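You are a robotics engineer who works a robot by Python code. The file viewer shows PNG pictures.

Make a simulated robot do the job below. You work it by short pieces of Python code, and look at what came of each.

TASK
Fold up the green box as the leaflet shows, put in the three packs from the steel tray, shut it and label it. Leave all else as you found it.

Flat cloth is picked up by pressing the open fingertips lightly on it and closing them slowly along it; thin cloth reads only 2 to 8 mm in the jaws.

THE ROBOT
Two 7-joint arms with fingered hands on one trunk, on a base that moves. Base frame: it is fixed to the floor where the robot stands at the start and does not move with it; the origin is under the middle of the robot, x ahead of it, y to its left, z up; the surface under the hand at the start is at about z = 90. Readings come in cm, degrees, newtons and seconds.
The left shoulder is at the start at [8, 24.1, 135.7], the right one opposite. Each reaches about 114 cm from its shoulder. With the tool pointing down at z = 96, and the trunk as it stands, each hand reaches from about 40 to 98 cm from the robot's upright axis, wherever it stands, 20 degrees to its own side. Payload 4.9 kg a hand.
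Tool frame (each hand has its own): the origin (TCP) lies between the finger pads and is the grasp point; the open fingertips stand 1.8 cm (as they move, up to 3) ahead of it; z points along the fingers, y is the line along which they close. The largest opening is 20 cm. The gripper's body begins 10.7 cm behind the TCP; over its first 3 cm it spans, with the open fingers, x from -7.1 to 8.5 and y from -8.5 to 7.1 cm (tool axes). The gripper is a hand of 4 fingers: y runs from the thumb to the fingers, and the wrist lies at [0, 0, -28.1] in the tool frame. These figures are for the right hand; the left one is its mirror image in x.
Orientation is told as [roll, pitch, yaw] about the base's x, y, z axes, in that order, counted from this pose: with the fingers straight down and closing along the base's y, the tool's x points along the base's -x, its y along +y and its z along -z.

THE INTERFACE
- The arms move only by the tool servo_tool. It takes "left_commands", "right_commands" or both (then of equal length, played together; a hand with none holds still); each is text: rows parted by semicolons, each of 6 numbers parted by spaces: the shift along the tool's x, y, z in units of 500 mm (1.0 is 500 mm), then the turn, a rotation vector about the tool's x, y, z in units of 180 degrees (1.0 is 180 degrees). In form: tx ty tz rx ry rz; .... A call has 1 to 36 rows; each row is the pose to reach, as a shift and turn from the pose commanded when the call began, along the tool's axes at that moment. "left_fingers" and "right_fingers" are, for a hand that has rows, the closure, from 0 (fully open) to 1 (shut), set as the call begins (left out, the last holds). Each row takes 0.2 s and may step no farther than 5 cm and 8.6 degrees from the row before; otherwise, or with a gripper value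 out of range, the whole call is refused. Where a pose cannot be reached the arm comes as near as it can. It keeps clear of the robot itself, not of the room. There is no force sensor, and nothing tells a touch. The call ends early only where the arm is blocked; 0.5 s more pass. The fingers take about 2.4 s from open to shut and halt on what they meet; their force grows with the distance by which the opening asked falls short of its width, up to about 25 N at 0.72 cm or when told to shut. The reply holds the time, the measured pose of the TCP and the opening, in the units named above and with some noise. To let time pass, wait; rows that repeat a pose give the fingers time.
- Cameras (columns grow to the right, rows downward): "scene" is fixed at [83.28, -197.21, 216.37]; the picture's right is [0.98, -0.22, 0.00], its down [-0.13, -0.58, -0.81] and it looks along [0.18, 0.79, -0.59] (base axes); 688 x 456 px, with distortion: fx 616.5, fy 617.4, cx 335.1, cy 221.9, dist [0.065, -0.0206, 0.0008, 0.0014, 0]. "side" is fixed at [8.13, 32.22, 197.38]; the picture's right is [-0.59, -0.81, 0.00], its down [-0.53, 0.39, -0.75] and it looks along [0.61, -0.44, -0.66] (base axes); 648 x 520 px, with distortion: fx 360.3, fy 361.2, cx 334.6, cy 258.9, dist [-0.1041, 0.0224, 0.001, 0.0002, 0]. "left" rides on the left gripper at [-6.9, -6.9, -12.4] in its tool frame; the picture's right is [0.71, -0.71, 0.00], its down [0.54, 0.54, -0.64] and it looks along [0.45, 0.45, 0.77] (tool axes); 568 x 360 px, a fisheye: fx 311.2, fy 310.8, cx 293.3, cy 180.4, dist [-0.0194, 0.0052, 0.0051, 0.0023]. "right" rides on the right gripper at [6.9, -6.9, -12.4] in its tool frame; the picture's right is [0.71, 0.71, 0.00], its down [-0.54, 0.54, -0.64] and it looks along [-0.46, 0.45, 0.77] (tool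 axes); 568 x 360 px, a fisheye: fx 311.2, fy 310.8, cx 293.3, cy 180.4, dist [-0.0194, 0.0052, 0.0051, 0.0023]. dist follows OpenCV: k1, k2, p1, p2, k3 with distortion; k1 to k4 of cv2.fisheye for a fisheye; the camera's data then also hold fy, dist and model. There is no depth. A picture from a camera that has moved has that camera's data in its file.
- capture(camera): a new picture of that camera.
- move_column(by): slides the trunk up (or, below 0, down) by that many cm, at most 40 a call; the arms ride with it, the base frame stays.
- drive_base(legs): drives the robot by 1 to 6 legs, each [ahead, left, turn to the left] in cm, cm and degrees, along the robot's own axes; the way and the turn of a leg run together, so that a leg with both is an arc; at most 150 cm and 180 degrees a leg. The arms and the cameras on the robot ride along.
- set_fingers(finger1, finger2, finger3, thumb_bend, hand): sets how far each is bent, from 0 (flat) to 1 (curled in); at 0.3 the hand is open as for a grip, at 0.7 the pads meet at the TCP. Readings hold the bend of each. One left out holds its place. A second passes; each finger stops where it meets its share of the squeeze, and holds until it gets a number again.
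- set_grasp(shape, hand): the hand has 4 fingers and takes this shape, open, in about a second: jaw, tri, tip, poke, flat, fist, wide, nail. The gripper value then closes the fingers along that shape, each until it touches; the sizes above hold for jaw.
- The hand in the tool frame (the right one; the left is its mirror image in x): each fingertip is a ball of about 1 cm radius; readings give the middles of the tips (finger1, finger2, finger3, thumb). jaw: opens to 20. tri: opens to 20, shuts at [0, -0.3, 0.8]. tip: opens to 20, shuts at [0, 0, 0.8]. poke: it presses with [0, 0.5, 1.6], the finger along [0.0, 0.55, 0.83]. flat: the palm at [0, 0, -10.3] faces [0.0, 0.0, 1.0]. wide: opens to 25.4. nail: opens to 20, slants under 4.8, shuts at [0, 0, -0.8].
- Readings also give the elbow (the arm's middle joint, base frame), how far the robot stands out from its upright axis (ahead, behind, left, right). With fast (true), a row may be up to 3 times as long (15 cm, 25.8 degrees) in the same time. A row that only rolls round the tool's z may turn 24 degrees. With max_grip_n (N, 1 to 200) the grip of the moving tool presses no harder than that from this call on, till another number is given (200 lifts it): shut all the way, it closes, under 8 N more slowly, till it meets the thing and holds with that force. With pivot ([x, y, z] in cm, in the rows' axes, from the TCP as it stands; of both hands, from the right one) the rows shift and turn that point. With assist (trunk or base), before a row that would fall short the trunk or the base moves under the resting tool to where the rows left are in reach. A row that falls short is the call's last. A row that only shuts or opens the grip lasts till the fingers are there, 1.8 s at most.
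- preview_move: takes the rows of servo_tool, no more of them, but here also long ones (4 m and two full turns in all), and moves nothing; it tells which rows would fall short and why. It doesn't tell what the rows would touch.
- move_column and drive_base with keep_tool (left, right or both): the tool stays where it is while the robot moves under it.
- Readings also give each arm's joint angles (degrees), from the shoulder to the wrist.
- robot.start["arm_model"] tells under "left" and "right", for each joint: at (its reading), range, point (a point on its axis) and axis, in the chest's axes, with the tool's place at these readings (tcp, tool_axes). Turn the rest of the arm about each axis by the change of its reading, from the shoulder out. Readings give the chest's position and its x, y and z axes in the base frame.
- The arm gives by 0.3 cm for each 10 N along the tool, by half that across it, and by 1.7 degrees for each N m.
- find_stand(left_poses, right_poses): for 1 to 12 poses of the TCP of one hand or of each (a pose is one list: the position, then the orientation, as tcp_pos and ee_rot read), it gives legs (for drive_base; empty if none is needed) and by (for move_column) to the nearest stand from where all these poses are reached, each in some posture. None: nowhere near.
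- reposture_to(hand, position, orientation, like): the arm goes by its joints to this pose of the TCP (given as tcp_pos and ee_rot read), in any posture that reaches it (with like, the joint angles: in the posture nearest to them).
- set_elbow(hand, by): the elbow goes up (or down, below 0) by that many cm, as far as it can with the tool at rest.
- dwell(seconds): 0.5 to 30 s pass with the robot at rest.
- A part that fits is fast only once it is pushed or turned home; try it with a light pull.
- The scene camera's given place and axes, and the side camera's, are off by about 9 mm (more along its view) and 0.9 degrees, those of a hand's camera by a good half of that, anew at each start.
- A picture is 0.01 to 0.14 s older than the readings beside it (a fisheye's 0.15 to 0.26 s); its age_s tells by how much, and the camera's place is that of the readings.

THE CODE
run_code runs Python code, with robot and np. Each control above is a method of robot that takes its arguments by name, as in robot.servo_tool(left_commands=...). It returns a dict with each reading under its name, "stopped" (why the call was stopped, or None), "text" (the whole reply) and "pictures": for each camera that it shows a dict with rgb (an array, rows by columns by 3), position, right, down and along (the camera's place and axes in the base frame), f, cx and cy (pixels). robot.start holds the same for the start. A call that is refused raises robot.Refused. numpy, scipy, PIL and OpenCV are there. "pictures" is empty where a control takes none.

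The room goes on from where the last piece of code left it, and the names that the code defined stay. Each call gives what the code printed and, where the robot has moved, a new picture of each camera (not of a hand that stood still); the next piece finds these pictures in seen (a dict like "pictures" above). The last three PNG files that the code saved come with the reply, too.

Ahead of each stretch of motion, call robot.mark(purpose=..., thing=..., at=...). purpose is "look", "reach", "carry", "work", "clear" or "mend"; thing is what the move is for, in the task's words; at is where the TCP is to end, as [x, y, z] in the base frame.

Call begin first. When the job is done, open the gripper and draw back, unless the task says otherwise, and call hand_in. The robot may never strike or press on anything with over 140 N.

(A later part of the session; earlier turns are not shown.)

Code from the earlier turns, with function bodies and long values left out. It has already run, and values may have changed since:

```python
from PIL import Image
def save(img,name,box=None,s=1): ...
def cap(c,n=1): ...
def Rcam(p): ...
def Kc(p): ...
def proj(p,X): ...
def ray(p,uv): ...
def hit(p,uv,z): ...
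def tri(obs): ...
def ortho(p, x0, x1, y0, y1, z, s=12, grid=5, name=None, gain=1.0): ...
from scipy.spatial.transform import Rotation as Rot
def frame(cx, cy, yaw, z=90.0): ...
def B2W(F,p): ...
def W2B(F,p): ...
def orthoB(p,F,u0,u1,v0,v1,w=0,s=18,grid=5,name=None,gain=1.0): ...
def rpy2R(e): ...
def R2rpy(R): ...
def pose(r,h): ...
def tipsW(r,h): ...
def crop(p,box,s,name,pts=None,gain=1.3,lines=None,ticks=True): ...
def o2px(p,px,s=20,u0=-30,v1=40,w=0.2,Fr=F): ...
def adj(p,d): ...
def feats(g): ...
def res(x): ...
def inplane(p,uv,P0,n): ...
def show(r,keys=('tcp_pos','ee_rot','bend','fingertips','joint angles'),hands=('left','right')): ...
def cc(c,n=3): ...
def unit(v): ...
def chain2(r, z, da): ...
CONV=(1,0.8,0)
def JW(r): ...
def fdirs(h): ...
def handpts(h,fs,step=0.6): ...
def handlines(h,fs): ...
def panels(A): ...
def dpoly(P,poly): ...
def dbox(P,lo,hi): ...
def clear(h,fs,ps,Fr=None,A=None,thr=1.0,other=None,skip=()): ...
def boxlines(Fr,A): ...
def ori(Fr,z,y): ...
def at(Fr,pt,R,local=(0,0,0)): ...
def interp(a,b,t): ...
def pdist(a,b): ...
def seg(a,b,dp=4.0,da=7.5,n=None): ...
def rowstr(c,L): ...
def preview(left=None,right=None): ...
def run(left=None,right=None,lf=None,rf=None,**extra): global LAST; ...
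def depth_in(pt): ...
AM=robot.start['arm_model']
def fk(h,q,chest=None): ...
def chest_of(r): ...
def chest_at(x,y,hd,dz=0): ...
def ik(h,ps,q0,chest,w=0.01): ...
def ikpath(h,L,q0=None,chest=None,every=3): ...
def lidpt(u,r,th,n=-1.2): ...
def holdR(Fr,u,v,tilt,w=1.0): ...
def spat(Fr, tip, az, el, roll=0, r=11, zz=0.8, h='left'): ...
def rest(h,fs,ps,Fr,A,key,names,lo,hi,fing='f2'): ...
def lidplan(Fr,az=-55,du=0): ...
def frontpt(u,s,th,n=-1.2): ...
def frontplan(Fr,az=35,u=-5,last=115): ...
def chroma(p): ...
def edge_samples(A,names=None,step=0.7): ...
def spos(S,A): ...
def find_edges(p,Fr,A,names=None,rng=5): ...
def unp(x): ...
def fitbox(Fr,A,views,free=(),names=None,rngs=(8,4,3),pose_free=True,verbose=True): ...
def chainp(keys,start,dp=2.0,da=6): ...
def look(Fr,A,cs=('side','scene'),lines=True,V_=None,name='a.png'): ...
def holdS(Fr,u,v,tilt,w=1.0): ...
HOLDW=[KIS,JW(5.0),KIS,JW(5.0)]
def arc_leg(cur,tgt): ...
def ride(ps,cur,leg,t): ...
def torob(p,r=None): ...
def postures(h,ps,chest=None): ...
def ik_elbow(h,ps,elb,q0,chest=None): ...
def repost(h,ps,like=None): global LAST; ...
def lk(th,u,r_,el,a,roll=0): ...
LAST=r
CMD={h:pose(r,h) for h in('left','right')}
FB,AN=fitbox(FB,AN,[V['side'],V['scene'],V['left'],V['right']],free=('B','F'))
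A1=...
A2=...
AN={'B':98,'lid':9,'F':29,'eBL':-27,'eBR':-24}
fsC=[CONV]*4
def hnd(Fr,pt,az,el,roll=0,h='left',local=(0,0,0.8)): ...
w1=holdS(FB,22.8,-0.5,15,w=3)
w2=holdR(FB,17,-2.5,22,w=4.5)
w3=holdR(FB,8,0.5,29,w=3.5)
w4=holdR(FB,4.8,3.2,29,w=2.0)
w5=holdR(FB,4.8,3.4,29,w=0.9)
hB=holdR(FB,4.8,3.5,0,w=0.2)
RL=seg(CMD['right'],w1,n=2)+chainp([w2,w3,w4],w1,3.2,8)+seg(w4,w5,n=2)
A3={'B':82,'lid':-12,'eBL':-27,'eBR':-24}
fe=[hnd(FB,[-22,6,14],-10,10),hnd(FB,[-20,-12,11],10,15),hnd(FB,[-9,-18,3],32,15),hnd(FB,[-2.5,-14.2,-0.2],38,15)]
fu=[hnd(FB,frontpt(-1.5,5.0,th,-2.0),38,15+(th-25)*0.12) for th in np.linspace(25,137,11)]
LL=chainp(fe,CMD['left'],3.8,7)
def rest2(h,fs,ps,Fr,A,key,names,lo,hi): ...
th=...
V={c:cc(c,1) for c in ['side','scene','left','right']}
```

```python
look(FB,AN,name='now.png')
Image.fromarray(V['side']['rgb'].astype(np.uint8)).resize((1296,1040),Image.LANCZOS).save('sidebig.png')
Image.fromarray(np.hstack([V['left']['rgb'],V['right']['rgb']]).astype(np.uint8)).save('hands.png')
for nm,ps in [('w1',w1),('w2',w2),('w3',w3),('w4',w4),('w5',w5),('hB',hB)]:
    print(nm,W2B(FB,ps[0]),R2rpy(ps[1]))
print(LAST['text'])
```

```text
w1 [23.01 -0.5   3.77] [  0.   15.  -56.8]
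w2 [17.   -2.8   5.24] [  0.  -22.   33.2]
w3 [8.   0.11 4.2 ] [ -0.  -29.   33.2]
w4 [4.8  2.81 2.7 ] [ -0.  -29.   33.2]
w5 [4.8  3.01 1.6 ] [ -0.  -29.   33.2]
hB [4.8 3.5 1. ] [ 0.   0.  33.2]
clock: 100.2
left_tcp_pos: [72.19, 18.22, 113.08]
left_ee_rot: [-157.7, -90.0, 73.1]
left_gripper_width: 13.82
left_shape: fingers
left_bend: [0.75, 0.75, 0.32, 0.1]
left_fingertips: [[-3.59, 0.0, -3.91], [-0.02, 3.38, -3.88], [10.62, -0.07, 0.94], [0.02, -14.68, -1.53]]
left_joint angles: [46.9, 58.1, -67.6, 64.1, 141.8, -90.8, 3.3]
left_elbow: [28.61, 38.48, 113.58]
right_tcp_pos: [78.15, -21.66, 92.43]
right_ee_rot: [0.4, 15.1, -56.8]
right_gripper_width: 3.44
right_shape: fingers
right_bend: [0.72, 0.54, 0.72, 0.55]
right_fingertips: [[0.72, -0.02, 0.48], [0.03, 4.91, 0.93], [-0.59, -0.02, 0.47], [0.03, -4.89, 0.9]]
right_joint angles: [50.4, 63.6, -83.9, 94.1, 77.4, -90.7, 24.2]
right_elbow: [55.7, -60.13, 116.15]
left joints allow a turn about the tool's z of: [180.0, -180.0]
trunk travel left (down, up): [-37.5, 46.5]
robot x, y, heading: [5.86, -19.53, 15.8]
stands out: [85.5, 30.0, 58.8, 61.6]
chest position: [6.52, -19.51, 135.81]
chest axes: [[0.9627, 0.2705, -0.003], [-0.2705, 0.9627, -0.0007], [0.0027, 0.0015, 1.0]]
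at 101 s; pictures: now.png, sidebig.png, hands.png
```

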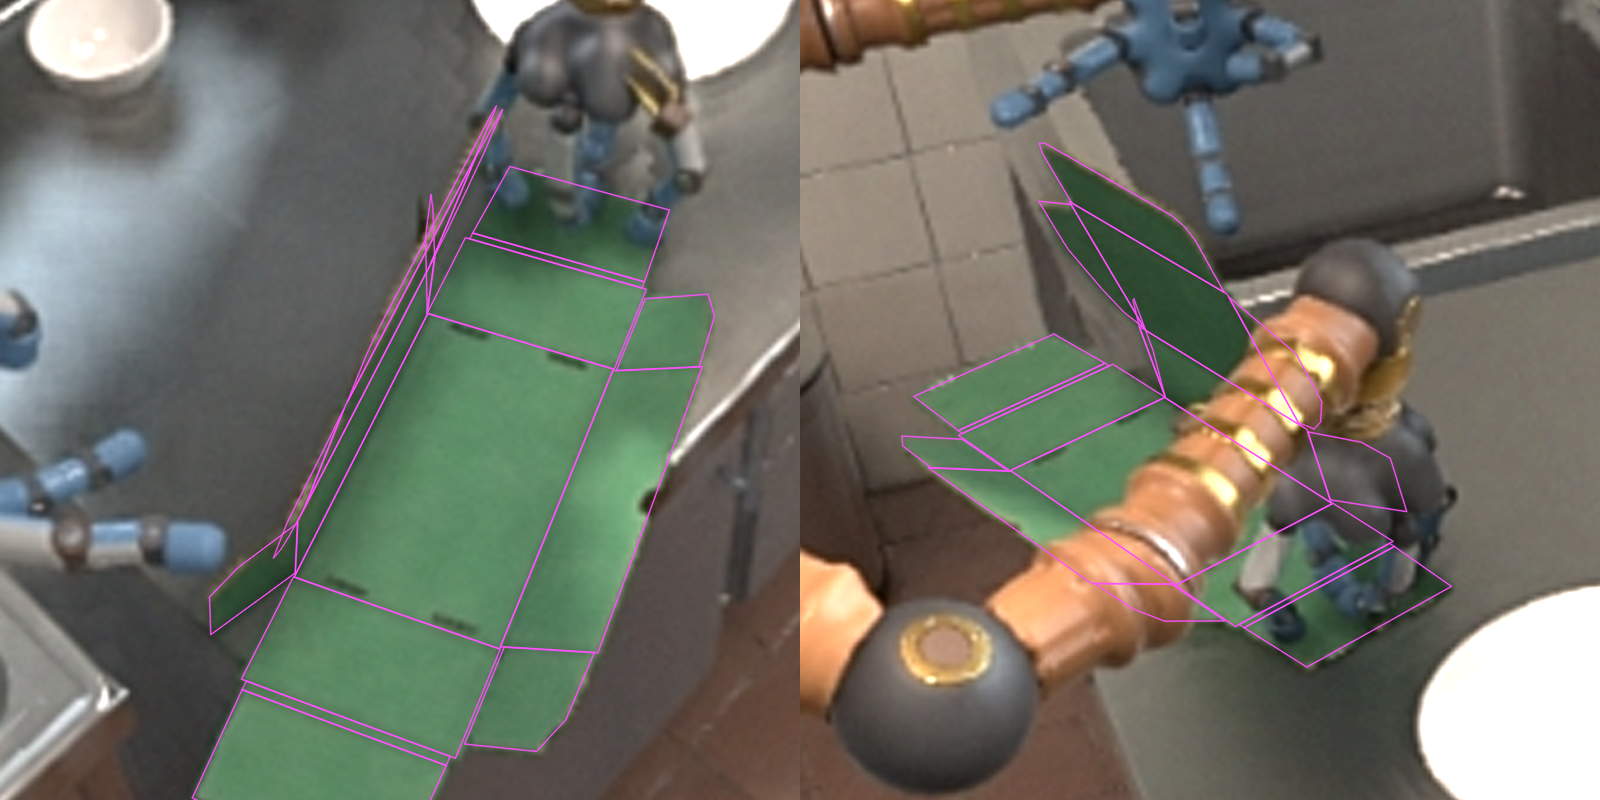

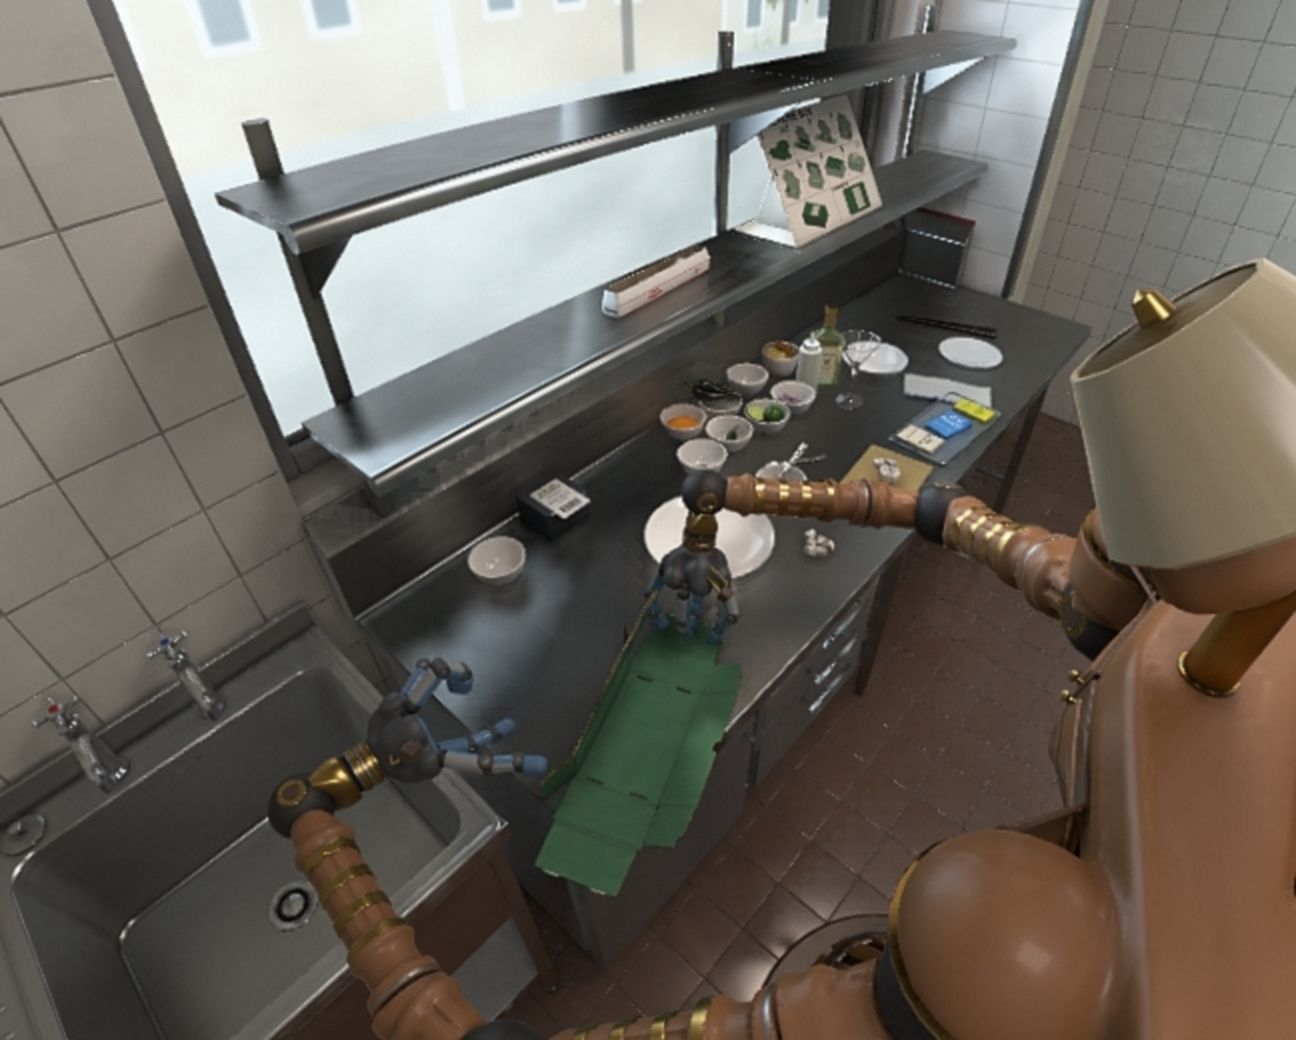

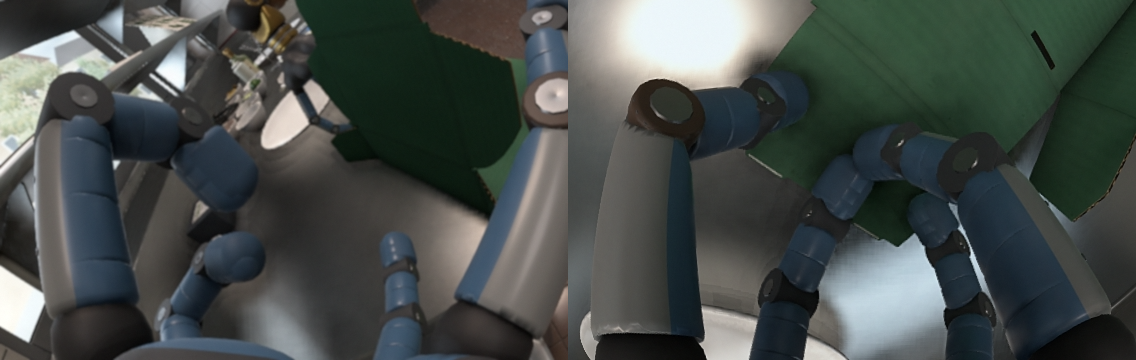

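```python
print(AM['left']['range'])
print('fe',W2B(FB,fe[0]),R2rpy(fe[1]),'fu',W2B(FB,fu[0]))
print(len(LL),len(RL))
for i in range(0,len(LL),3): print(i,W2B(FB,LL[i][0]),FB['R'].T@LL[i][1][:,2])
postures('left',fe)
for az,el in[(10,15),(20,15),(20,30),(10,30),(0,20)]:
    print(az,el); ps=hnd(FB,frontpt(-1.5,5,29,-2.3),az,el); 
    q,e=ik('left',ps,LAST['left_joint angles'],chest_of(LAST)); print(np.round(q),round(e,2),np.round(torob(fk('left',q,chest_of(LAST))[2][3])),clear('left',fsC,ps,FB,AN,1.5))
```

```text
[[-107.0, 107.0], [-66.0, 124.0], [-147.0, 147.0], [2.0, 147.0], [-164.0, 164.0], [-115.0, 115.0], [-172.0, 172.0]]
Traceback (most recent call last):
  File "code57", line 2, in <module>
    print('fe',W2B(FB,fe[0]),R2rpy(fe[1]),'fu',W2B(FB,fu[0]))
               ~~~^^^^^^^^^^
  File "code4", line 8, in W2B
    def W2B(F,p): return (np.asarray(p,float)-F['o'])@F['R']
                          ~~~~~~~~~~^^^^^^^^^
ValueError: setting an array element with a sequence. The requested array has an inhomogeneous shape after 2 dimensions. The detected shape was (2, 3) + inhomogeneous part.
at 101 s; pictures: none, as the robot has not moved
```

```python
def desc(ps,Fr=None):
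    Fr=Fr or FB; z=Fr['R'].T@ps[1][:,2]
    return 'tip %s az %.0f el %.0f y %s'%(np.round(W2B(Fr,ps[0]+0.8*ps[1][:,2]),1),np.degrees(np.arctan2(z[1],z[0])),np.degrees(-np.arcsin(z[2])),np.round(Fr['R'].T@ps[1][:,1],2))
for p_ in fe: print('fe',desc(p_))
for p_ in fu: print('fu',desc(p_))
print(len(LL),len(RL))
for i in range(0,len(LL),3): print(i,desc(LL[i]))
postures('left',fe[-1])
for az,el in[(10,15),(20,15),(20,30),(10,30),(0,20)]:
    print(az,el); ps=hnd(FB,frontpt(-1.5,5,29,-2.3),az,el); 
    q,e=ik('left',ps,LAST['left_joint angles'],chest_of(LAST)); print(np.round(q),round(e,2),np.round(torob(fk('left',q,chest_of(LAST))[2][3])),clear('left',fsC,ps,FB,AN,1.5))
```

```text
fe tip [-22.   6.  14.] az -10 el 10 y [0.17 0.98 0.  ]
fe tip [-20. -12.  11.] az 10 el 15 y [-0.17  0.98  0.  ]
fe tip [ -9. -18.   3.] az 32 el 15 y [-0.53  0.85  0.  ]
fe tip [ -2.5 -14.2  -0.2] az 38 el 15 y [-0.62  0.79 -0.  ]
fu tip [ -1.5 -12.5   0.3] az 38 el 15 y [-0.62  0.79 -0.  ]
fu tip [ -1.5 -12.3   1.3] az 38 el 16 y [-0.62  0.79 -0.  ]
fu tip [ -1.5 -12.    2.3] az 38 el 18 y [-0.62  0.79  0.  ]
fu tip [ -1.5 -11.4   3.2] az 38 el 19 y [-0.62  0.79  0.  ]
fu tip [ -1.5 -10.7   4. ] az 38 el 20 y [-0.62  0.79  0.  ]
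fu tip [-1.5 -9.9  4.6] az 38 el 22 y [-0.62  0.79  0.  ]
fu tip [-1.5 -8.9  5.1] az 38 el 23 y [-0.62  0.79 -0.  ]
fu tip [-1.5 -7.9  5.3] az 38 el 24 y [-0.62  0.79  0.  ]
fu tip [-1.5 -6.8  5.4] az 38 el 26 y [-0.62  0.79 -0.  ]
fu tip [-1.5 -5.8  5.2] az 38 el 27 y [-0.62  0.79  0.  ]
fu tip [-1.5 -4.8  4.9] az 38 el 28 y [-0.62  0.79  0.  ]
17 21
0 tip [-14.6  14.5  20.9] az -24 el 2 y [ 0.41  0.91 -0.  ]
3 tip [-20.2   8.1  15.7] az -14 el 8 y [ 0.24  0.97 -0.  ]
6 tip [-21.2  -1.2  12.8] az -2 el 12 y [ 0.03  1.   -0.  ]
9 tip [-20. -12.  11.] az 10 el 15 y [-0.17  0.98  0.  ]
12 tip [-11.7 -16.5   5. ] az 26 el 15 y [-0.45  0.89  0.  ]
15 tip [ -4.7 -15.5   0.9] az 36 el 15 y [-0.59  0.81  0.  ]
[ -8. -36. -11. 132.  35. -28.  48.] [-15.  26.  97.]
[ -20.  -35.   -5.  132. -156.   24. -117.] [-13.  31.  97.]
[-13. -36.  -8. 132.  30. -26.  54.] [-14.  28.  97.]
[ -15.  -35.   -7.  132. -151.   26. -124.] [-14.  29.  97.]
[-14. -36.  -8. 132.  30. -26.  54.] [-14.  29.  97.]
[ -7. -36. -11. 132.  35. -28.  47.] [-15.  26.  97.]
[-52. -36.  11. 132. 164.  23. -67.] [-5. 43. 97.]
[  4. -38. -16. 132.  42. -33.  36.] [-16.  21.  98.]
[ -1. -37. -14. 132.  39. -31.  40.] [-16.  23.  98.]
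[ -3. -37. -13. 132.  38. -30.  42.] [-15.  24.  98.]
[  16.  -40.  -21.  132. -133.   39. -154.] [-17.  15.  99.]
[ 11. -39. -19. 132.  45. -36.  29.] [-16.  18.  99.]
[  10.  -39.  -19.  132. -135.   36. -150.] [-16.  18.  99.]
[ 14. -40. -20. 132.  46. -38.  27.] [-16.  16.  99.]
[-80. -42.  23. 132. 138.  33. -29.] [  5.  51. 100.]
[ 19. -41. -22. 132.  48. -40.  23.] [-17.  14. 100.]
[-105.  -51.   30.  132.  128.   49.   -6.] [ 19.  55. 105.]
[ 64. -60. -31. 132.  51. -73.  -9.] [ -6. -10. 110.]
[ 70. -63. -30. 132.  50. -78. -13.] [ -3. -13. 112.]
10 15
[ 103.   39. -137.  124.   72.  -28.   41.] 0.1 [ 5. 49. 99.] {'counter': (0.36, 'f1d'), 'F': (-1.18, 'f1p'), 'eFL': (-1.23, 'body')}
20 15
[ 107.   39. -145.  128.   42.  -20.   69.] 0.19 [ 3. 49. 99.] {'counter': (0.46, 'f1d'), 'F': (-1.17, 'f1p'), 'eFL': (-1.36, 'body')}
20 30
[ 107.   32. -139.  134.   32.  -48.   79.] 0.11 [ 4. 45. 96.] {'counter': (0.46, 'f1d'), 'F': (-1.07, 'f1m'), 'eFL': (-1.21, 'body')}
10 30
[ 100.   34. -130.  131.   49.  -50.   65.] 0.09 [ 7. 47. 97.] {'counter': (0.36, 'f1d'), 'F': (-1.02, 'f0m'), 'eFL': (-1.46, 'body')}
0 20
[  91.   42. -125.  122.   80.  -36.   39.] 0.08 [ 11.  52. 101.] {'counter': (0.29, 'f1d'), 'F': (-1.04, 'f0m'), 'eFL': (-1.37, 'body'), 'oL': (0.42, 'body')}
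at 101 s; pictures: none, as the robot has not moved
```

```python
cur=np.array(LAST['robot x, y, heading'])
def stand_after(leg,cur=None):
    cur=np.array(LAST['robot x, y, heading']) if cur is None else cur
    th=np.radians(leg[2]); a=np.radians(cur[2])+th/2; k=np.sinc(th/2/np.pi)
    return np.array([cur[0]+k*(leg[0]*np.cos(a)-leg[1]*np.sin(a)),cur[1]+k*(leg[0]*np.sin(a)+leg[1]*np.cos(a)),cur[2]+leg[2]])
for leg in([-8,0,0],[-12,0,0],[-12,-5,0],[-16,0,0],[-10,-8,0]):
    s_=stand_after(leg); ch=chest_at(*s_)
    q=np.array(LAST['left_joint angles']); out=[]
    for ps in LL+fu:
        q,e=ik('left',ps,q,ch); out.append((np.round(q),round(e,2)))
    qr,er=ik('right',hB,LAST['right_joint angles'],ch); qr2,er2=ik('right',CMD['right'],LAST['right_joint angles'],ch)
    print(leg,np.round(s_,1),out[12],out[16],out[-1],'R',np.round(qr),round(er,2),np.round(qr2),round(er2,2))
```

```text
[-8, 0, 0] [ -1.8 -21.7  15.8] (array([ 107.,   49., -140.,  135.,   31.,  -18.,   88.]), np.float64(0.08)) (array([ 104.,   32., -147.,  126.,  -15.,  -27.,  123.]), np.float64(0.0)) (array([  75.,   31., -109.,  127.,   14.,  -53.,  109.]), np.float64(0.0)) R [ 21.  74. -91.  78.  75. -86. -50.] 0.03 [ 40.  67. -81.  75.  80. -88.  15.] 0.01
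[-12, 0, 0] [ -5.7 -22.8  15.8] (array([ 107.,   43., -134.,  131.,   45.,  -24.,   74.]), np.float64(0.04)) (array([ 107.,   27., -143.,  122.,    0.,  -26.,  106.]), np.float64(0.0)) (array([ 74.,  13., -95., 122.,  21., -58.,  84.]), np.float64(0.01)) R [ 17.  75. -89.  68.  75. -85. -56.] 0.04 [ 34.  69. -79.  64.  81. -87.  10.] 0.02
[-12, -5, 0] [ -4.3 -27.6  15.8] (array([ 107.,   49., -131.,  130.,   59.,  -19.,   65.]), np.float64(0.05)) (array([ 107.,   32., -140.,  124.,    7.,  -23.,  104.]), np.float64(0.01)) (array([  76.,   30., -102.,  123.,   25.,  -51.,   98.]), np.float64(0.0)) R [ 11.  75. -88.  64.  76. -85. -54.] 0.04 [ 31.  69. -79.  64.  81. -86.  14.] 0.02
[-16, 0, 0] [ -9.5 -23.9  15.8] (array([ 107.,   35., -128.,  127.,   53.,  -30.,   64.]), np.float64(0.02)) (array([ 107.,   21., -137.,  118.,   13.,  -27.,   92.]), np.float64(0.0)) (array([ 107.,  -10., -113.,  116.,   21.,  -67.,   58.]), np.float64(0.0)) R [ 12.  75. -88.  57.  76. -84. -62.] 0.05 [ 28.  71. -77.  51.  82. -86.   4.] 0.04
[-10, -8, 0] [ -1.6 -30.   15.8] (array([ 107.,   56., -133.,  131.,   67.,  -13.,   59.]), np.float64(0.09)) (array([ 107.,   38., -141.,  126.,    2.,  -20.,  112.]), np.float64(0.0)) (array([  79.,   43., -110.,  126.,   23.,  -45.,  111.]), np.float64(0.0)) R [ 10.  75. -89.  66.  75. -85. -50.] 0.04 [ 31.  67. -80.  70.  80. -86.  19.] 0.01
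at 101 s; pictures: none, as the robot has not moved
```

```python
def circle(h,ps,ch,cur,sign=None):
    rs=np.random.RandomState(1); rg=np.array(AM[h]['range']); out=[]
    for i in range(40):
        q,e=ik(h,ps,rs.uniform(rg[:,0],rg[:,1])*0.9,ch,w=0.002)
        if e<0.1:
            el=Rot.from_euler('z',-cur[2],degrees=True).apply(fk(h,q,ch)[2][3]-[cur[0],cur[1],0]); out.append((np.round(q),np.round(el)))
    out.sort(key=lambda t:t[0][0]); last=None
    for q,e in out:
        if last is None or np.abs(q[:4]-last[:4]).max()>12: print('  ',q,e); last=q
print(np.array(AM['left']['axis']).round(2),AM['left']['at'],np.array(AM['left']['point']).round(1))
s_=stand_after([-15,0,0]); ch=chest_at(*s_)
for ps in(fe[1],fe[-1],fu[-1]):
    print(desc(ps)); circle('left',ps,ch,s_)
```

```text
[[-0.   -0.    1.  ]
 [ 0.74 -0.67  0.  ]
 [-0.65 -0.71  0.29]
 [ 0.09 -0.45 -0.89]
 [-0.49  0.76 -0.43]
 [-0.84 -0.55 -0.01]
 [-0.01 -0.    1.  ]] [47.61, 72.82, -68.47, 110.01, 79.73, -115.39, 146.75] [[  7.3  24.1  11.1]
 [  7.3  24.1   0. ]
 [ 16.   33.6  -3.9]
 [ 39.3  53.4 -11.5]
 [ 49.4  45.4  -6.5]
 [ 63.2  24.2   5.7]
 [ 63.3  24.2  -1.3]]
tip [-20. -12.  11.] az 10 el 15 y [-0.17  0.98  0.  ]
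   [-92. -66.  66. 120. 125. -24.  17.] [ 13.  64. 116.]
   [-76.  -8.  94. 120.  79. -86.  33.] [10. 31. 91.]
   [-32.   2.  56. 120.  74. -96.  31.] [13. 25. 91.]
   [-15.   1.  39. 120.  75. -95.  31.] [13. 25. 91.]
   [-15. 101. 142. 120. 119. 115.  96.] [ 52.  15. 141.]
   [ -13.    1.   36.  120. -105.   95. -149.] [13. 25. 91.]
   [ -9. 105. 147. 120. 114. 109.  93.] [ 52.  19. 144.]
   [   1.    1.   23.  120. -105.   95. -149.] [13. 26. 91.]
   [ 30.   1.  -7. 120.  75. -94.  31.] [12. 26. 91.]
   [ 44.   1. -21. 120.  75. -94.  31.] [12. 26. 91.]
   [  56.  105. -147.  120.   77.   41.   87.] [ 35.  59. 144.]
   [ 67.   1. -44. 120.  75. -93.  31.] [12. 27. 91.]
   [  68.   95. -134.  120.   57.   25.   99.] [ 27.  65. 136.]
   [  82.   77. -120.  120.  162.  -16.  -15.] [ 18.  66. 124.]
   [ 94.   3. -73. 120.  77. -91.  32.] [12. 28. 91.]
   [  99.   39. -102.  120.  -84.   53. -145.] [  8.  52. 100.]
tip [ -2.5 -14.2  -0.2] az 38 el 15 y [-0.62  0.79 -0.  ]
   [-99. -36.  52. 119. 162.  28. -42.] [15. 47. 98.]
   [-96.  52. 129. 119.  38. -74.  -4.] [  7. -10. 106.]
   [-72. -22.  40. 119.  11. -27.  94.] [ 6. 38. 93.]
   [-68.  78. 142. 119.  21. -94. -38.] [ 26. -15. 123.]
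   [-64. -20.  36. 119.  16. -28.  86.] [ 5. 36. 92.]
   [ -50.  -17.   26.  119. -158.   30. -105.] [ 3. 33. 92.]
   [-37. -16.  16. 119.  27. -31.  68.] [ 2. 30. 92.]
   [  19.  -18.  -27.  119. -142.   40. -137.] [-1. 19. 92.]
   [  27.   84. -147.  119.  -39.  -71. -140.] [ 48.  42. 127.]
   [ 28. -19. -34. 119.  39. -43.  39.] [-1. 16. 92.]
   [ 41. -23. -42. 119.  41. -47.  32.] [-1. 12. 93.]
   [  52.   63. -132.  119.  138.   49.   11.] [ 34.  52. 113.]
   [ 61. -33. -51. 119.  42. -56.  18.] [-0.  3. 97.]
   [ 82. -51. -51. 119.  39. -73.  -2.] [  7.  -9. 105.]
   [ 107.   23. -139.  119.   10.  -27.   95.] [ 6. 38. 93.]
tip [-1.5 -4.8  4.9] az 38 el 28 y [-0.62  0.79  0.  ]
   [-81.  51. 105. 118.  10. -79.  14.] [ 17.  -9. 107.]
   [-77.   9.  70. 118.  21. -66.  60.] [14. 17. 92.]
   [-63.  86. 126. 118.  -6. -81. -29.] [ 31. -14. 130.]
   [ -60.    5.   51.  118. -158.   65. -116.] [14. 20. 91.]
   [-46.   4.  35. 118.  22. -64.  66.] [14. 21. 91.]
   [-27.   3.  16. 118.  22. -64.  67.] [14. 22. 91.]
   [-11.   3.  -1. 118.  22. -63.  68.] [15. 23. 91.]
   [ 14.   4. -27. 118.  22. -63.  70.] [15. 24. 91.]
   [  22.  104. -145.  118.  -20.  -51. -132.] [ 50.  38. 143.]
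   [ 24.   4. -38. 118.  22. -62.  71.] [15. 24. 91.]
   [  27.  100. -139.  118.  162.   49.   41.] [ 49.  42. 140.]
   [ 27.   4. -40. 118.  22. -62.  71.] [15. 25. 91.]
   [  31.   96. -135.  118.  164.   47.   32.] [ 48.  45. 138.]
   [ 36.   5. -50. 118.  22. -62.  72.] [15. 25. 91.]
   [  59.   43. -101.  118. -164.   47.  -59.] [ 27.  48. 102.]
   [ 59.  12. -78. 118.  22. -58.  81.] [17. 31. 92.]
   [ 60.  38. -98. 118.  18. -49. 114.] [ 25.  46. 100.]
   [  61.   16.  -84.  118. -158.   57.  -94.] [18. 33. 93.]
   [  62.   29.  -93.  118. -160.   52.  -78.] [22. 41. 96.]
   [  99.  -11. -105.  118.   21.  -67.   57.] [13. 15. 92.]
at 101 s; pictures: none, as the robot has not moved
```

```python
k1=hnd(FB,[-22,5,12],-5,12)
La=seg(CMD['left'],k1,3.5,6)
for ps in La: print(desc(ps),clear('left',fsC,ps,FB,AN,2.0))
cur=np.array(LAST['robot x, y, heading'])
for t in(.33,.66,1):
    ps=ride(k1,cur,[-15,0,0],t); print(desc(ps),clear('left',fsC,ps,FB,AN,2.5))
print(preview(left=La))
for i,ps in enumerate(RL): print(i,desc(ps),clear('right',HOLDW,ps,FB,AN,0.6))
```

```text
tip [-14.3  14.7  20.9] az -24 el 2 y [ 0.41  0.91 -0.01] {}
tip [-15.8  12.7  19.1] az -20 el 4 y [ 0.35  0.94 -0.01] {}
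tip [-17.4  10.8  17.3] az -17 el 6 y [ 0.28  0.96 -0.01] {}
tip [-18.9   8.9  15.6] az -13 el 8 y [ 0.22  0.98 -0.01] {}
tip [-20.5   6.9  13.8] az -9 el 10 y [ 0.15  0.99 -0.01] {}
tip [-22.   5.  12.] az -5 el 12 y [ 0.09  1.   -0.  ] {}
tip [-23.5   0.3  12. ] az -5 el 12 y [ 0.09  1.   -0.  ] {}
tip [-25.   -4.4  12. ] az -5 el 12 y [ 0.09  1.   -0.  ] {}
tip [-26.5  -9.3  12. ] az -5 el 12 y [ 0.09  1.   -0.  ] {}
every row is in reach
left fingertips at the last pose, as now bent (base frame): [[55.8, 22.2, 106.8], [58.5, 24.4, 103.4], [56.6, 20.6, 92.0], [43.7, 13.8, 102.9]]
0 tip [22.8 -0.2  1.6] az 180 el 75 y [-0.  1.  0.] {'iR': (0.53, 'f1d')}
1 tip [22.8 -0.5  3. ] az 180 el 75 y [-0.  1.  0.] {}
2 tip [22.3 -0.7  3.1] az 177 el 77 y [-0.13  0.99  0.04] {}
3 tip [21.9 -0.9  3.2] az 171 el 80 y [-0.25  0.96  0.07] {}
4 tip [21.4 -1.   3.3] az 161 el 81 y [-0.37  0.92  0.1 ] {}
5 tip [20.9 -1.2  3.5] az 146 el 82 y [-0.49  0.86  0.12] {}
6 tip [20.4 -1.4  3.6] az 127 el 83 y [-0.6   0.79  0.13] {'dR': (0.0, 'f1p')}
7 tip [20.  -1.5  3.7] az 111 el 82 y [-0.7   0.7   0.13] {}
8 tip [19.5 -1.7  3.8] az 100 el 80 y [-0.79  0.6   0.13] {}
9 tip [19.  -1.9  4. ] az 93 el 78 y [-0.86  0.49  0.12] {}
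10 tip [18.5 -2.   4.1] az 90 el 75 y [-0.92  0.37  0.1 ] {}
11 tip [18.  -2.2  4.2] az 89 el 73 y [-0.96  0.25  0.07] {}
12 tip [17.5 -2.3  4.4] az 89 el 70 y [-0.99  0.13  0.04] {}
13 tip [17.  -2.5  4.5] az 90 el 68 y [-1. -0. -0.] {}
14 tip [14.  -1.5  4.2] az 90 el 66 y [-1.  0. -0.] {}
15 tip [11.  -0.5  3.8] az 90 el 63 y [-1.  0. -0.] {}
16 tip [8.  0.5 3.5] az 90 el 61 y [-1. -0. -0.] {}
17 tip [6.4 1.9 2.8] az 90 el 61 y [-1.  0.  0.] {}
18 tip [4.8 3.2 2. ] az 90 el 61 y [-1.  0.  0.] {'lid': (0.07, 'body')}
19 tip [4.8 3.3 1.5] az 90 el 61 y [-1.  0.  0.] {'counter': (0.56, 'f0d'), 'base': (0.31, 'f0d'), 'lid': (0.13, 'body')}
20 tip [4.8 3.4 0.9] az 90 el 61 y [-1.  0.  0.] {'counter': (0.01, 'f0d'), 'base': (-0.24, 'f0d'), 'lid': (0.2, 'body'), 'oR': (0.52, 'f3d')}
at 101 s; pictures: scene, side
```

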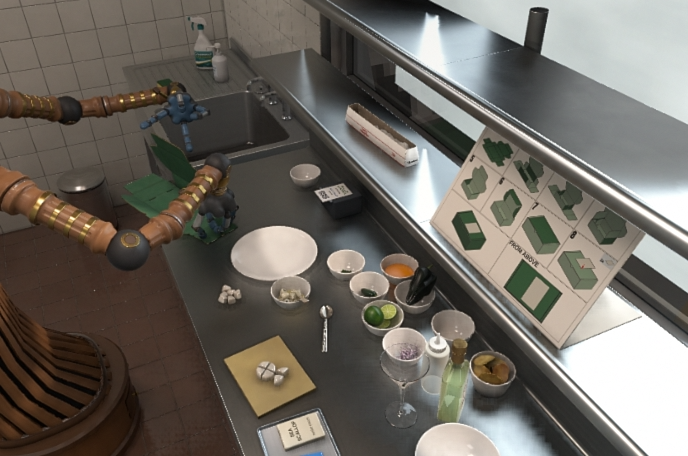

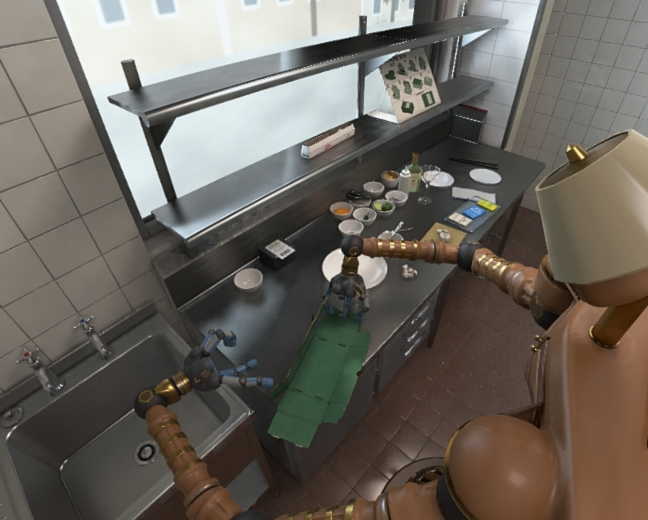

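```python
robot.mark(purpose="reach",thing="green box front wall",at=[float(x) for x in fe[-1][0]])
r=robot.set_fingers(finger1=0.7,finger2=0.7,finger3=0.7,thumb_bend=0.7,hand='left'); print(r['left_bend'],r['stopped'])
r=run(left=La); print(r['left_bend'],r['left_fingertips'])
r=robot.drive_base(legs=[[-15,0,0]],keep_tool='right'); LAST=r
print(r['text']); print(pose(r,'right')[0]-CMD['right'][0])
```

```text
[0.8, 0.8, 0.44, 0.56] None
left err [-0.09 -0.19  0.14] 0.4 pos [ 57.23  19.44 102.61] j [89.2, 43.8, -89.3, 104.5, 117.8, -70.0, 16.0]
[0.77, 0.77, 0.67, 0.7] [[-0.7, -0.41, -1.33], [0.36, 0.56, -1.4], [1.35, -0.03, 1.03], [-0.07, -1.11, 0.85]]
clock: 107.5
left_tcp_pos: [43.08, 15.42, 102.53]
left_ee_rot: [1.4, -78.1, -62.8]
left_gripper_width: 0.17
left_shape: fingers
left_bend: [0.69, 0.68, 0.68, 0.7]
left_fingertips: [[-1.13, 0.01, 0.84], [0.14, 1.25, 0.89], [1.28, 0.01, 0.88], [0.04, -1.3, 1.05]]
left_joint angles: [89.1, 43.9, -89.3, 104.4, 117.8, -70.0, 16.0]
left_elbow: [-11.21, 32.92, 103.74]
right_tcp_pos: [78.36, -21.53, 92.39]
right_ee_rot: [0.0, 15.1, -56.9]
right_gripper_width: 3.52
right_shape: fingers
right_bend: [0.72, 0.55, 0.72, 0.55]
right_fingertips: [[0.72, -0.02, 0.48], [0.03, 4.81, 0.88], [-0.59, -0.02, 0.47], [0.04, -4.97, 0.9]]
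right_joint angles: [30.3, 69.8, -76.2, 56.9, 80.7, -88.0, 6.5]
right_elbow: [47.84, -51.45, 121.16]
trunk travel left (down, up): [-37.6, 46.4]
robot x, y, heading: [-8.22, -23.97, 15.7]
stands out: [93.5, 30.0, 63.6, 50.6]
chest position: [-8.02, -23.36, 135.8]
chest axes: [[0.9628, 0.2703, -0.0017], [-0.2703, 0.9628, -0.0012], [0.0013, 0.0016, 1.0]]
[ 0.2  -0.08  1.07]
at 108 s; pictures: scene, left, side
```

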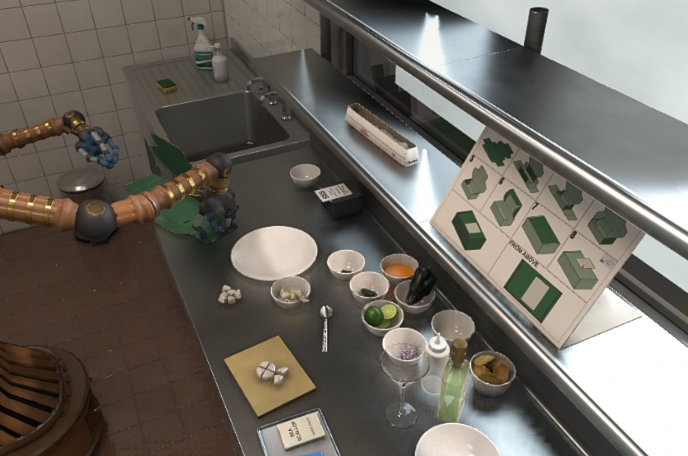

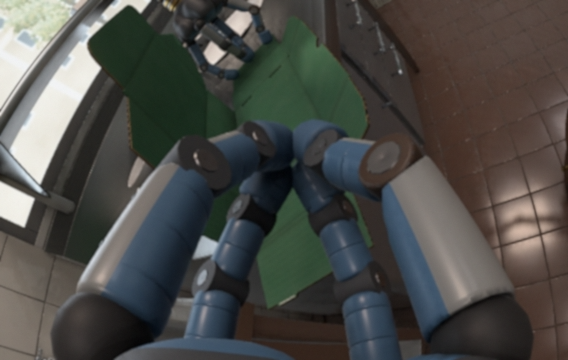

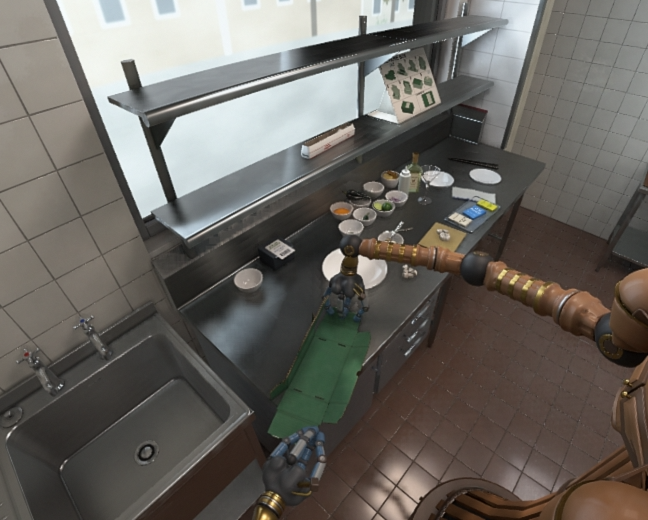

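```python
print(robot.preview_move(right_commands='0 0 0 0 0 0',left_commands='0 0 0 0 0 0')['text'])
print(tipsW(LAST,'right'),tipsW(LAST,'left'))
CMD['left']=pose(LAST,'left')
V={c:cc(c,2) for c in ['side','scene','left','right']}
F_,A_=fitbox(FB,AN,[V['side'],V['scene']],free=('F',),names=['oL','iL','F','eFL','eFR','oR'])
ka=[hnd(FB,[-16,-17,7],18,15),hnd(FB,[-8,-17.5,2],32,15),fe[-1]]
LL=chainp(ka,CMD['left'],3.0,6)
for ps in LL: print(desc(ps),clear('left',fsC,ps,FB,AN,1.0))
print(preview(left=LL+fu))
```

```text
every row is in reach
left fingertips at the last pose, as now bent (base frame): [[43.6, 14.4, 103.4], [44.7, 15.2, 102.3], [43.4, 14.8, 101.1], [42.4, 13.9, 102.3]]
right fingertips at the last pose, as now bent (base frame): [[78.0, -20.9, 92.0], [82.2, -18.7, 91.5], [78.7, -22.1, 91.6], [74.1, -24.1, 91.4]]
[[ 77.9  -20.85  92.11]
 [ 82.25 -18.69  91.55]
 [ 78.59 -21.92  91.78]
 [ 74.05 -24.02  91.53]] [[ 43.59  14.5  103.46]
 [ 44.58  15.28 102.22]
 [ 43.38  14.9  101.1 ]
 [ 42.43  13.9  102.27]]
fit [93, 84] med 0.21 [65.53 -2.22 33.31] {'F': np.float64(29.3)}
tip [-24.2 -10.8  11.1] az -0 el 13 y [0. 1. 0.] {}
tip [-22.1 -12.3  10. ] az 4 el 13 y [-0.08  1.    0.  ] {}
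tip [-20.1 -13.9   9. ] az 9 el 14 y [-0.16  0.99 -0.  ] {}
tip [-18.  -15.4   8. ] az 13 el 14 y [-0.23  0.97 -0.  ] {}
tip [-16. -17.   7.] az 18 el 15 y [-0.31  0.95 -0.  ] {}
tip [-14.  -17.1   5.8] az 22 el 15 y [-0.37  0.93  0.  ] {}
tip [-12.  -17.2   4.5] az 25 el 15 y [-0.42  0.91  0.  ] {}
tip [-10.  -17.4   3.2] az 28 el 15 y [-0.48  0.88  0.  ] {}
tip [ -8.  -17.5   2. ] az 32 el 15 y [-0.53  0.85  0.  ] {}
tip [ -6.2 -16.4   1.3] az 34 el 15 y [-0.56  0.83  0.  ] {}
tip [ -4.3 -15.3   0.5] az 36 el 15 y [-0.59  0.81  0.  ] {}
tip [ -2.5 -14.2  -0.2] az 38 el 15 y [-0.62  0.79  0.  ] {}
every row is in reach
left fingertips at the last pose, as now bent (base frame): [[61.3, -3.9, 96.1], [61.2, -2.5, 95.0], [60.2, -3.5, 94.0], [60.4, -5.0, 95.0]]
at 108 s; pictures: scene, side
```

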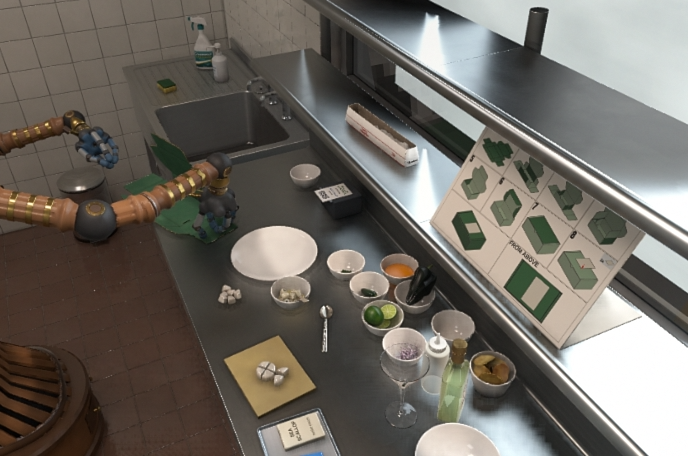

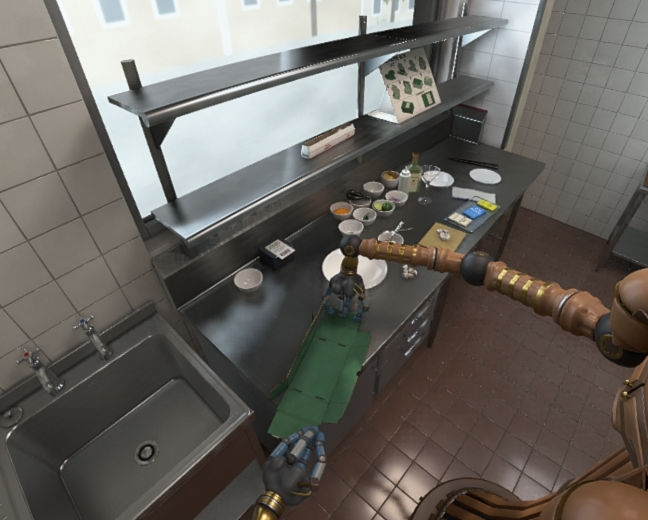

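```python
CMD['right']=pose(LAST,'right')
def sh(ps,d,Fr=None): return (ps[0]+(Fr or FB)['R']@np.array(d,float),ps[1])
RL=seg(CMD['right'],sh(w1,[0,-0.9,0]),2,7)+seg(sh(w1,[0,-0.9,0]),sh(w2,[0,-0.8,0]),3,8)+chainp([w3,w4],sh(w2,[0,-0.8,0]),3,7)
for i,ps in enumerate(RL):
    c_=clear('right',HOLDW,ps,FB,AN,0.7)
    if c_: print(i,desc(ps),c_)
print(len(RL)); print(preview(left=LL,right=RL))
robot.mark(purpose="reach",thing="green box base (hold) and front wall",at=[float(x) for x in hB[0]])
r=run(left=[CMD['left']]*(len(RL)-len(LL))+LL,right=RL)
V={c:cc(c,1) for c in ['side','scene','left','right']}
look(FB,AN,name='now.png')
```

```text
19 tip [4.8 3.2 2. ] az 90 el 61 y [-1.  0.  0.] {'lid': (0.07, 'body')}
20
every row is in reach
left fingertips at the last pose, as now bent (base frame): [[52.6, -8.1, 91.1], [52.8, -6.8, 89.9], [52.0, -7.9, 88.8], [52.0, -9.3, 90.0]]
right fingertips at the last pose, as now bent (base frame): [[70.3, -5.0, 92.2], [68.2, -0.6, 92.1], [71.3, -4.3, 92.9], [73.7, -8.7, 92.2]]
left err [-0.07 -0.15  0.2 ] 0.1 pos [51.5  -7.79 90.51] j [103.5, 25.2, -138.0, 120.6, 4.1, -26.3, 102.9]
right err [ 0.09 -0.08 -0.19] 0.2 pos [70.63 -4.76 92.81] j [31.3, 70.3, -93.6, 94.5, 47.6, -68.9, -38.6]
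at 112 s; pictures: scene, right, left, side, now.png
```

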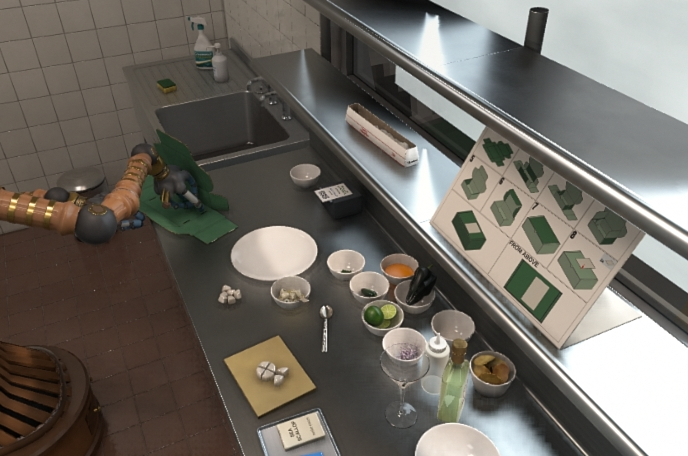

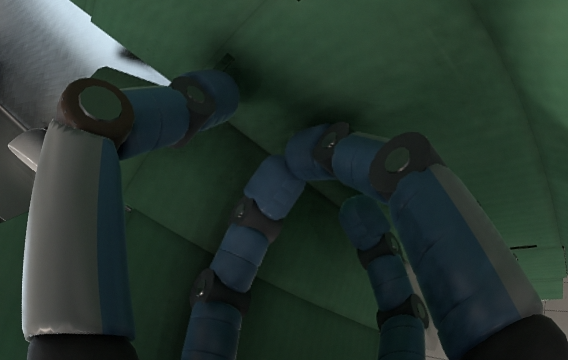

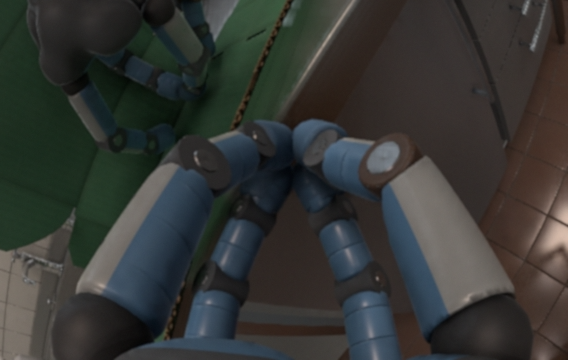

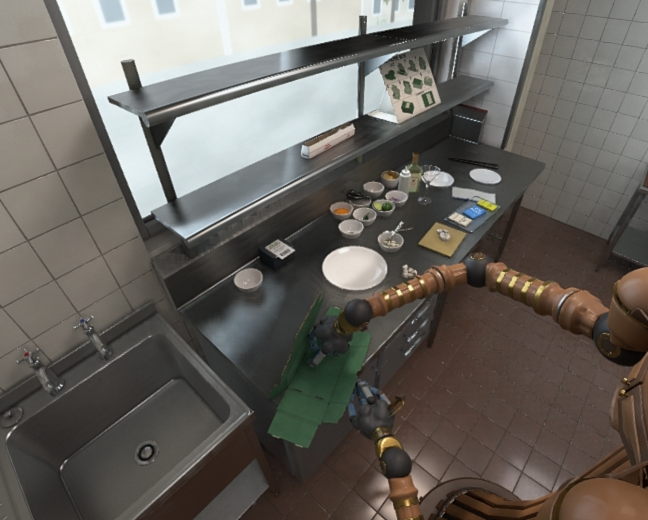

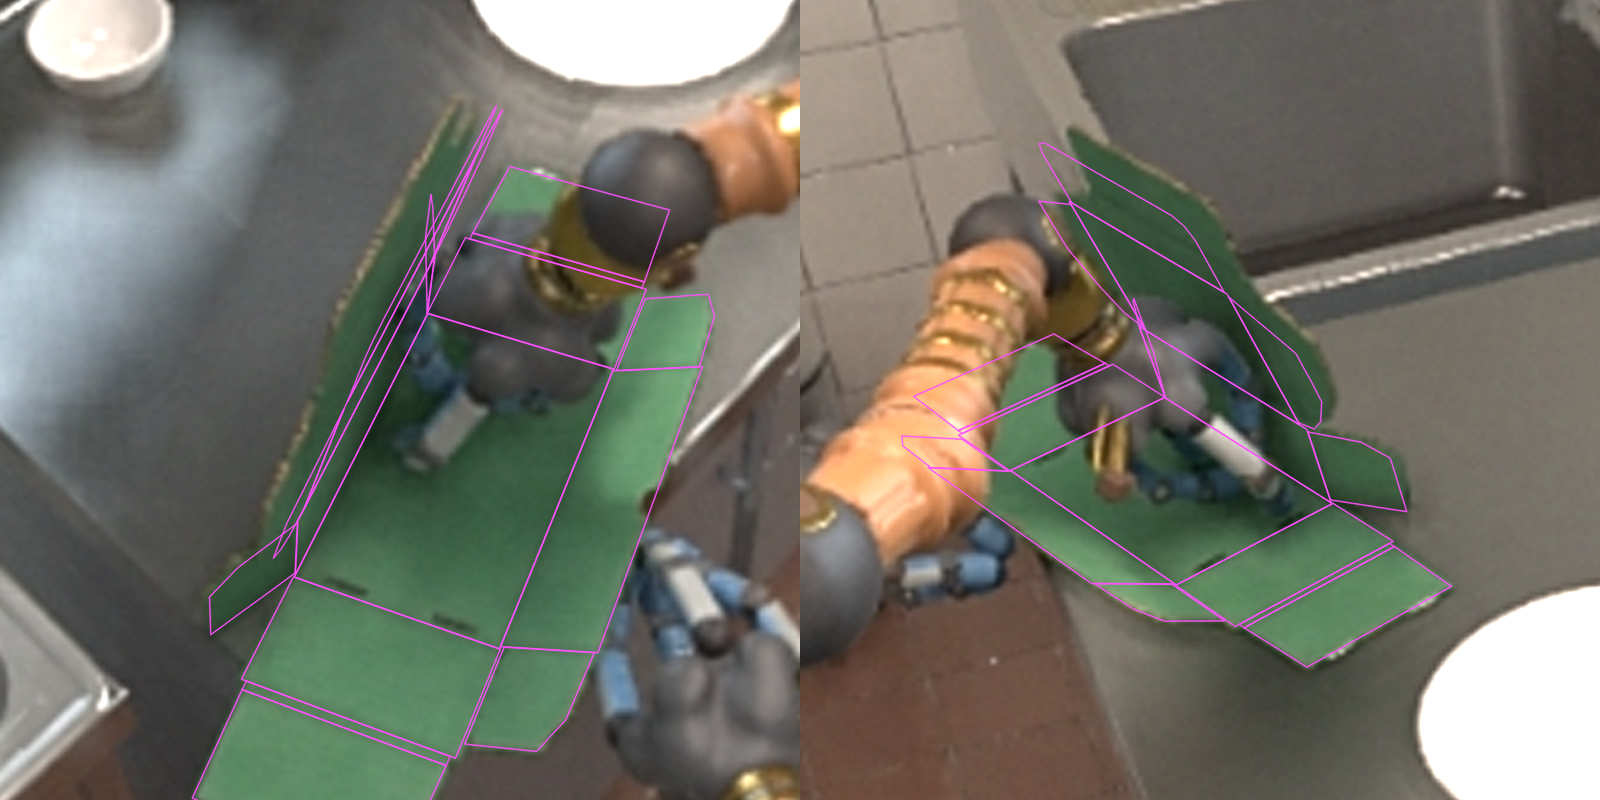

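```python
V={c:cc(c,3) for c in ['side','scene','left','right']}
F_,A_=fitbox(FB,{**AN,'B':90,'lid':9},[V['side'],V['scene']],free=('B','lid','tk','eBL','eBR','F'),pose_free=False)
look(FB,A_,name='now.png')
hl=[CMD['right'][0]+l@CMD['right'][1].T for l in handlines('right',HOLDW)]
c='side'; uv=proj(V[c],B2W(FB,[0,4,10])); 
crop(V[c],(uv[0]-50,uv[1]-50,uv[0]+50,uv[1]+50),9,'b.png',None,1.9,hl)
print(clear('right',HOLDW,pose(LAST,'right'),FB,A_,3), LAST['right_bend'])
```

```text
fit [293, 210] med 0.31 [65.56 -2.2  33.2 ] {'B': np.float64(94.4), 'lid': np.float64(6.5), 'tk': np.float64(3.6), 'eBL': np.float64(-27.3), 'eBR': np.float64(-28.2), 'F': np.float64(29.1)}
{'counter': (0.92, 'f0d'), 'base': (0.67, 'f0d'), 'B': (2.05, 'f2m'), 'eBR': (2.78, 'f3d'), 'lid': (1.28, 'f2p'), 'dR': (2.96, 'body'), 'tk': (2.86, 'body'), 'oR': (1.09, 'f3d')} [0.72, 0.54, 0.72, 0.54]
at 112 s; pictures: now.png, b.png
```

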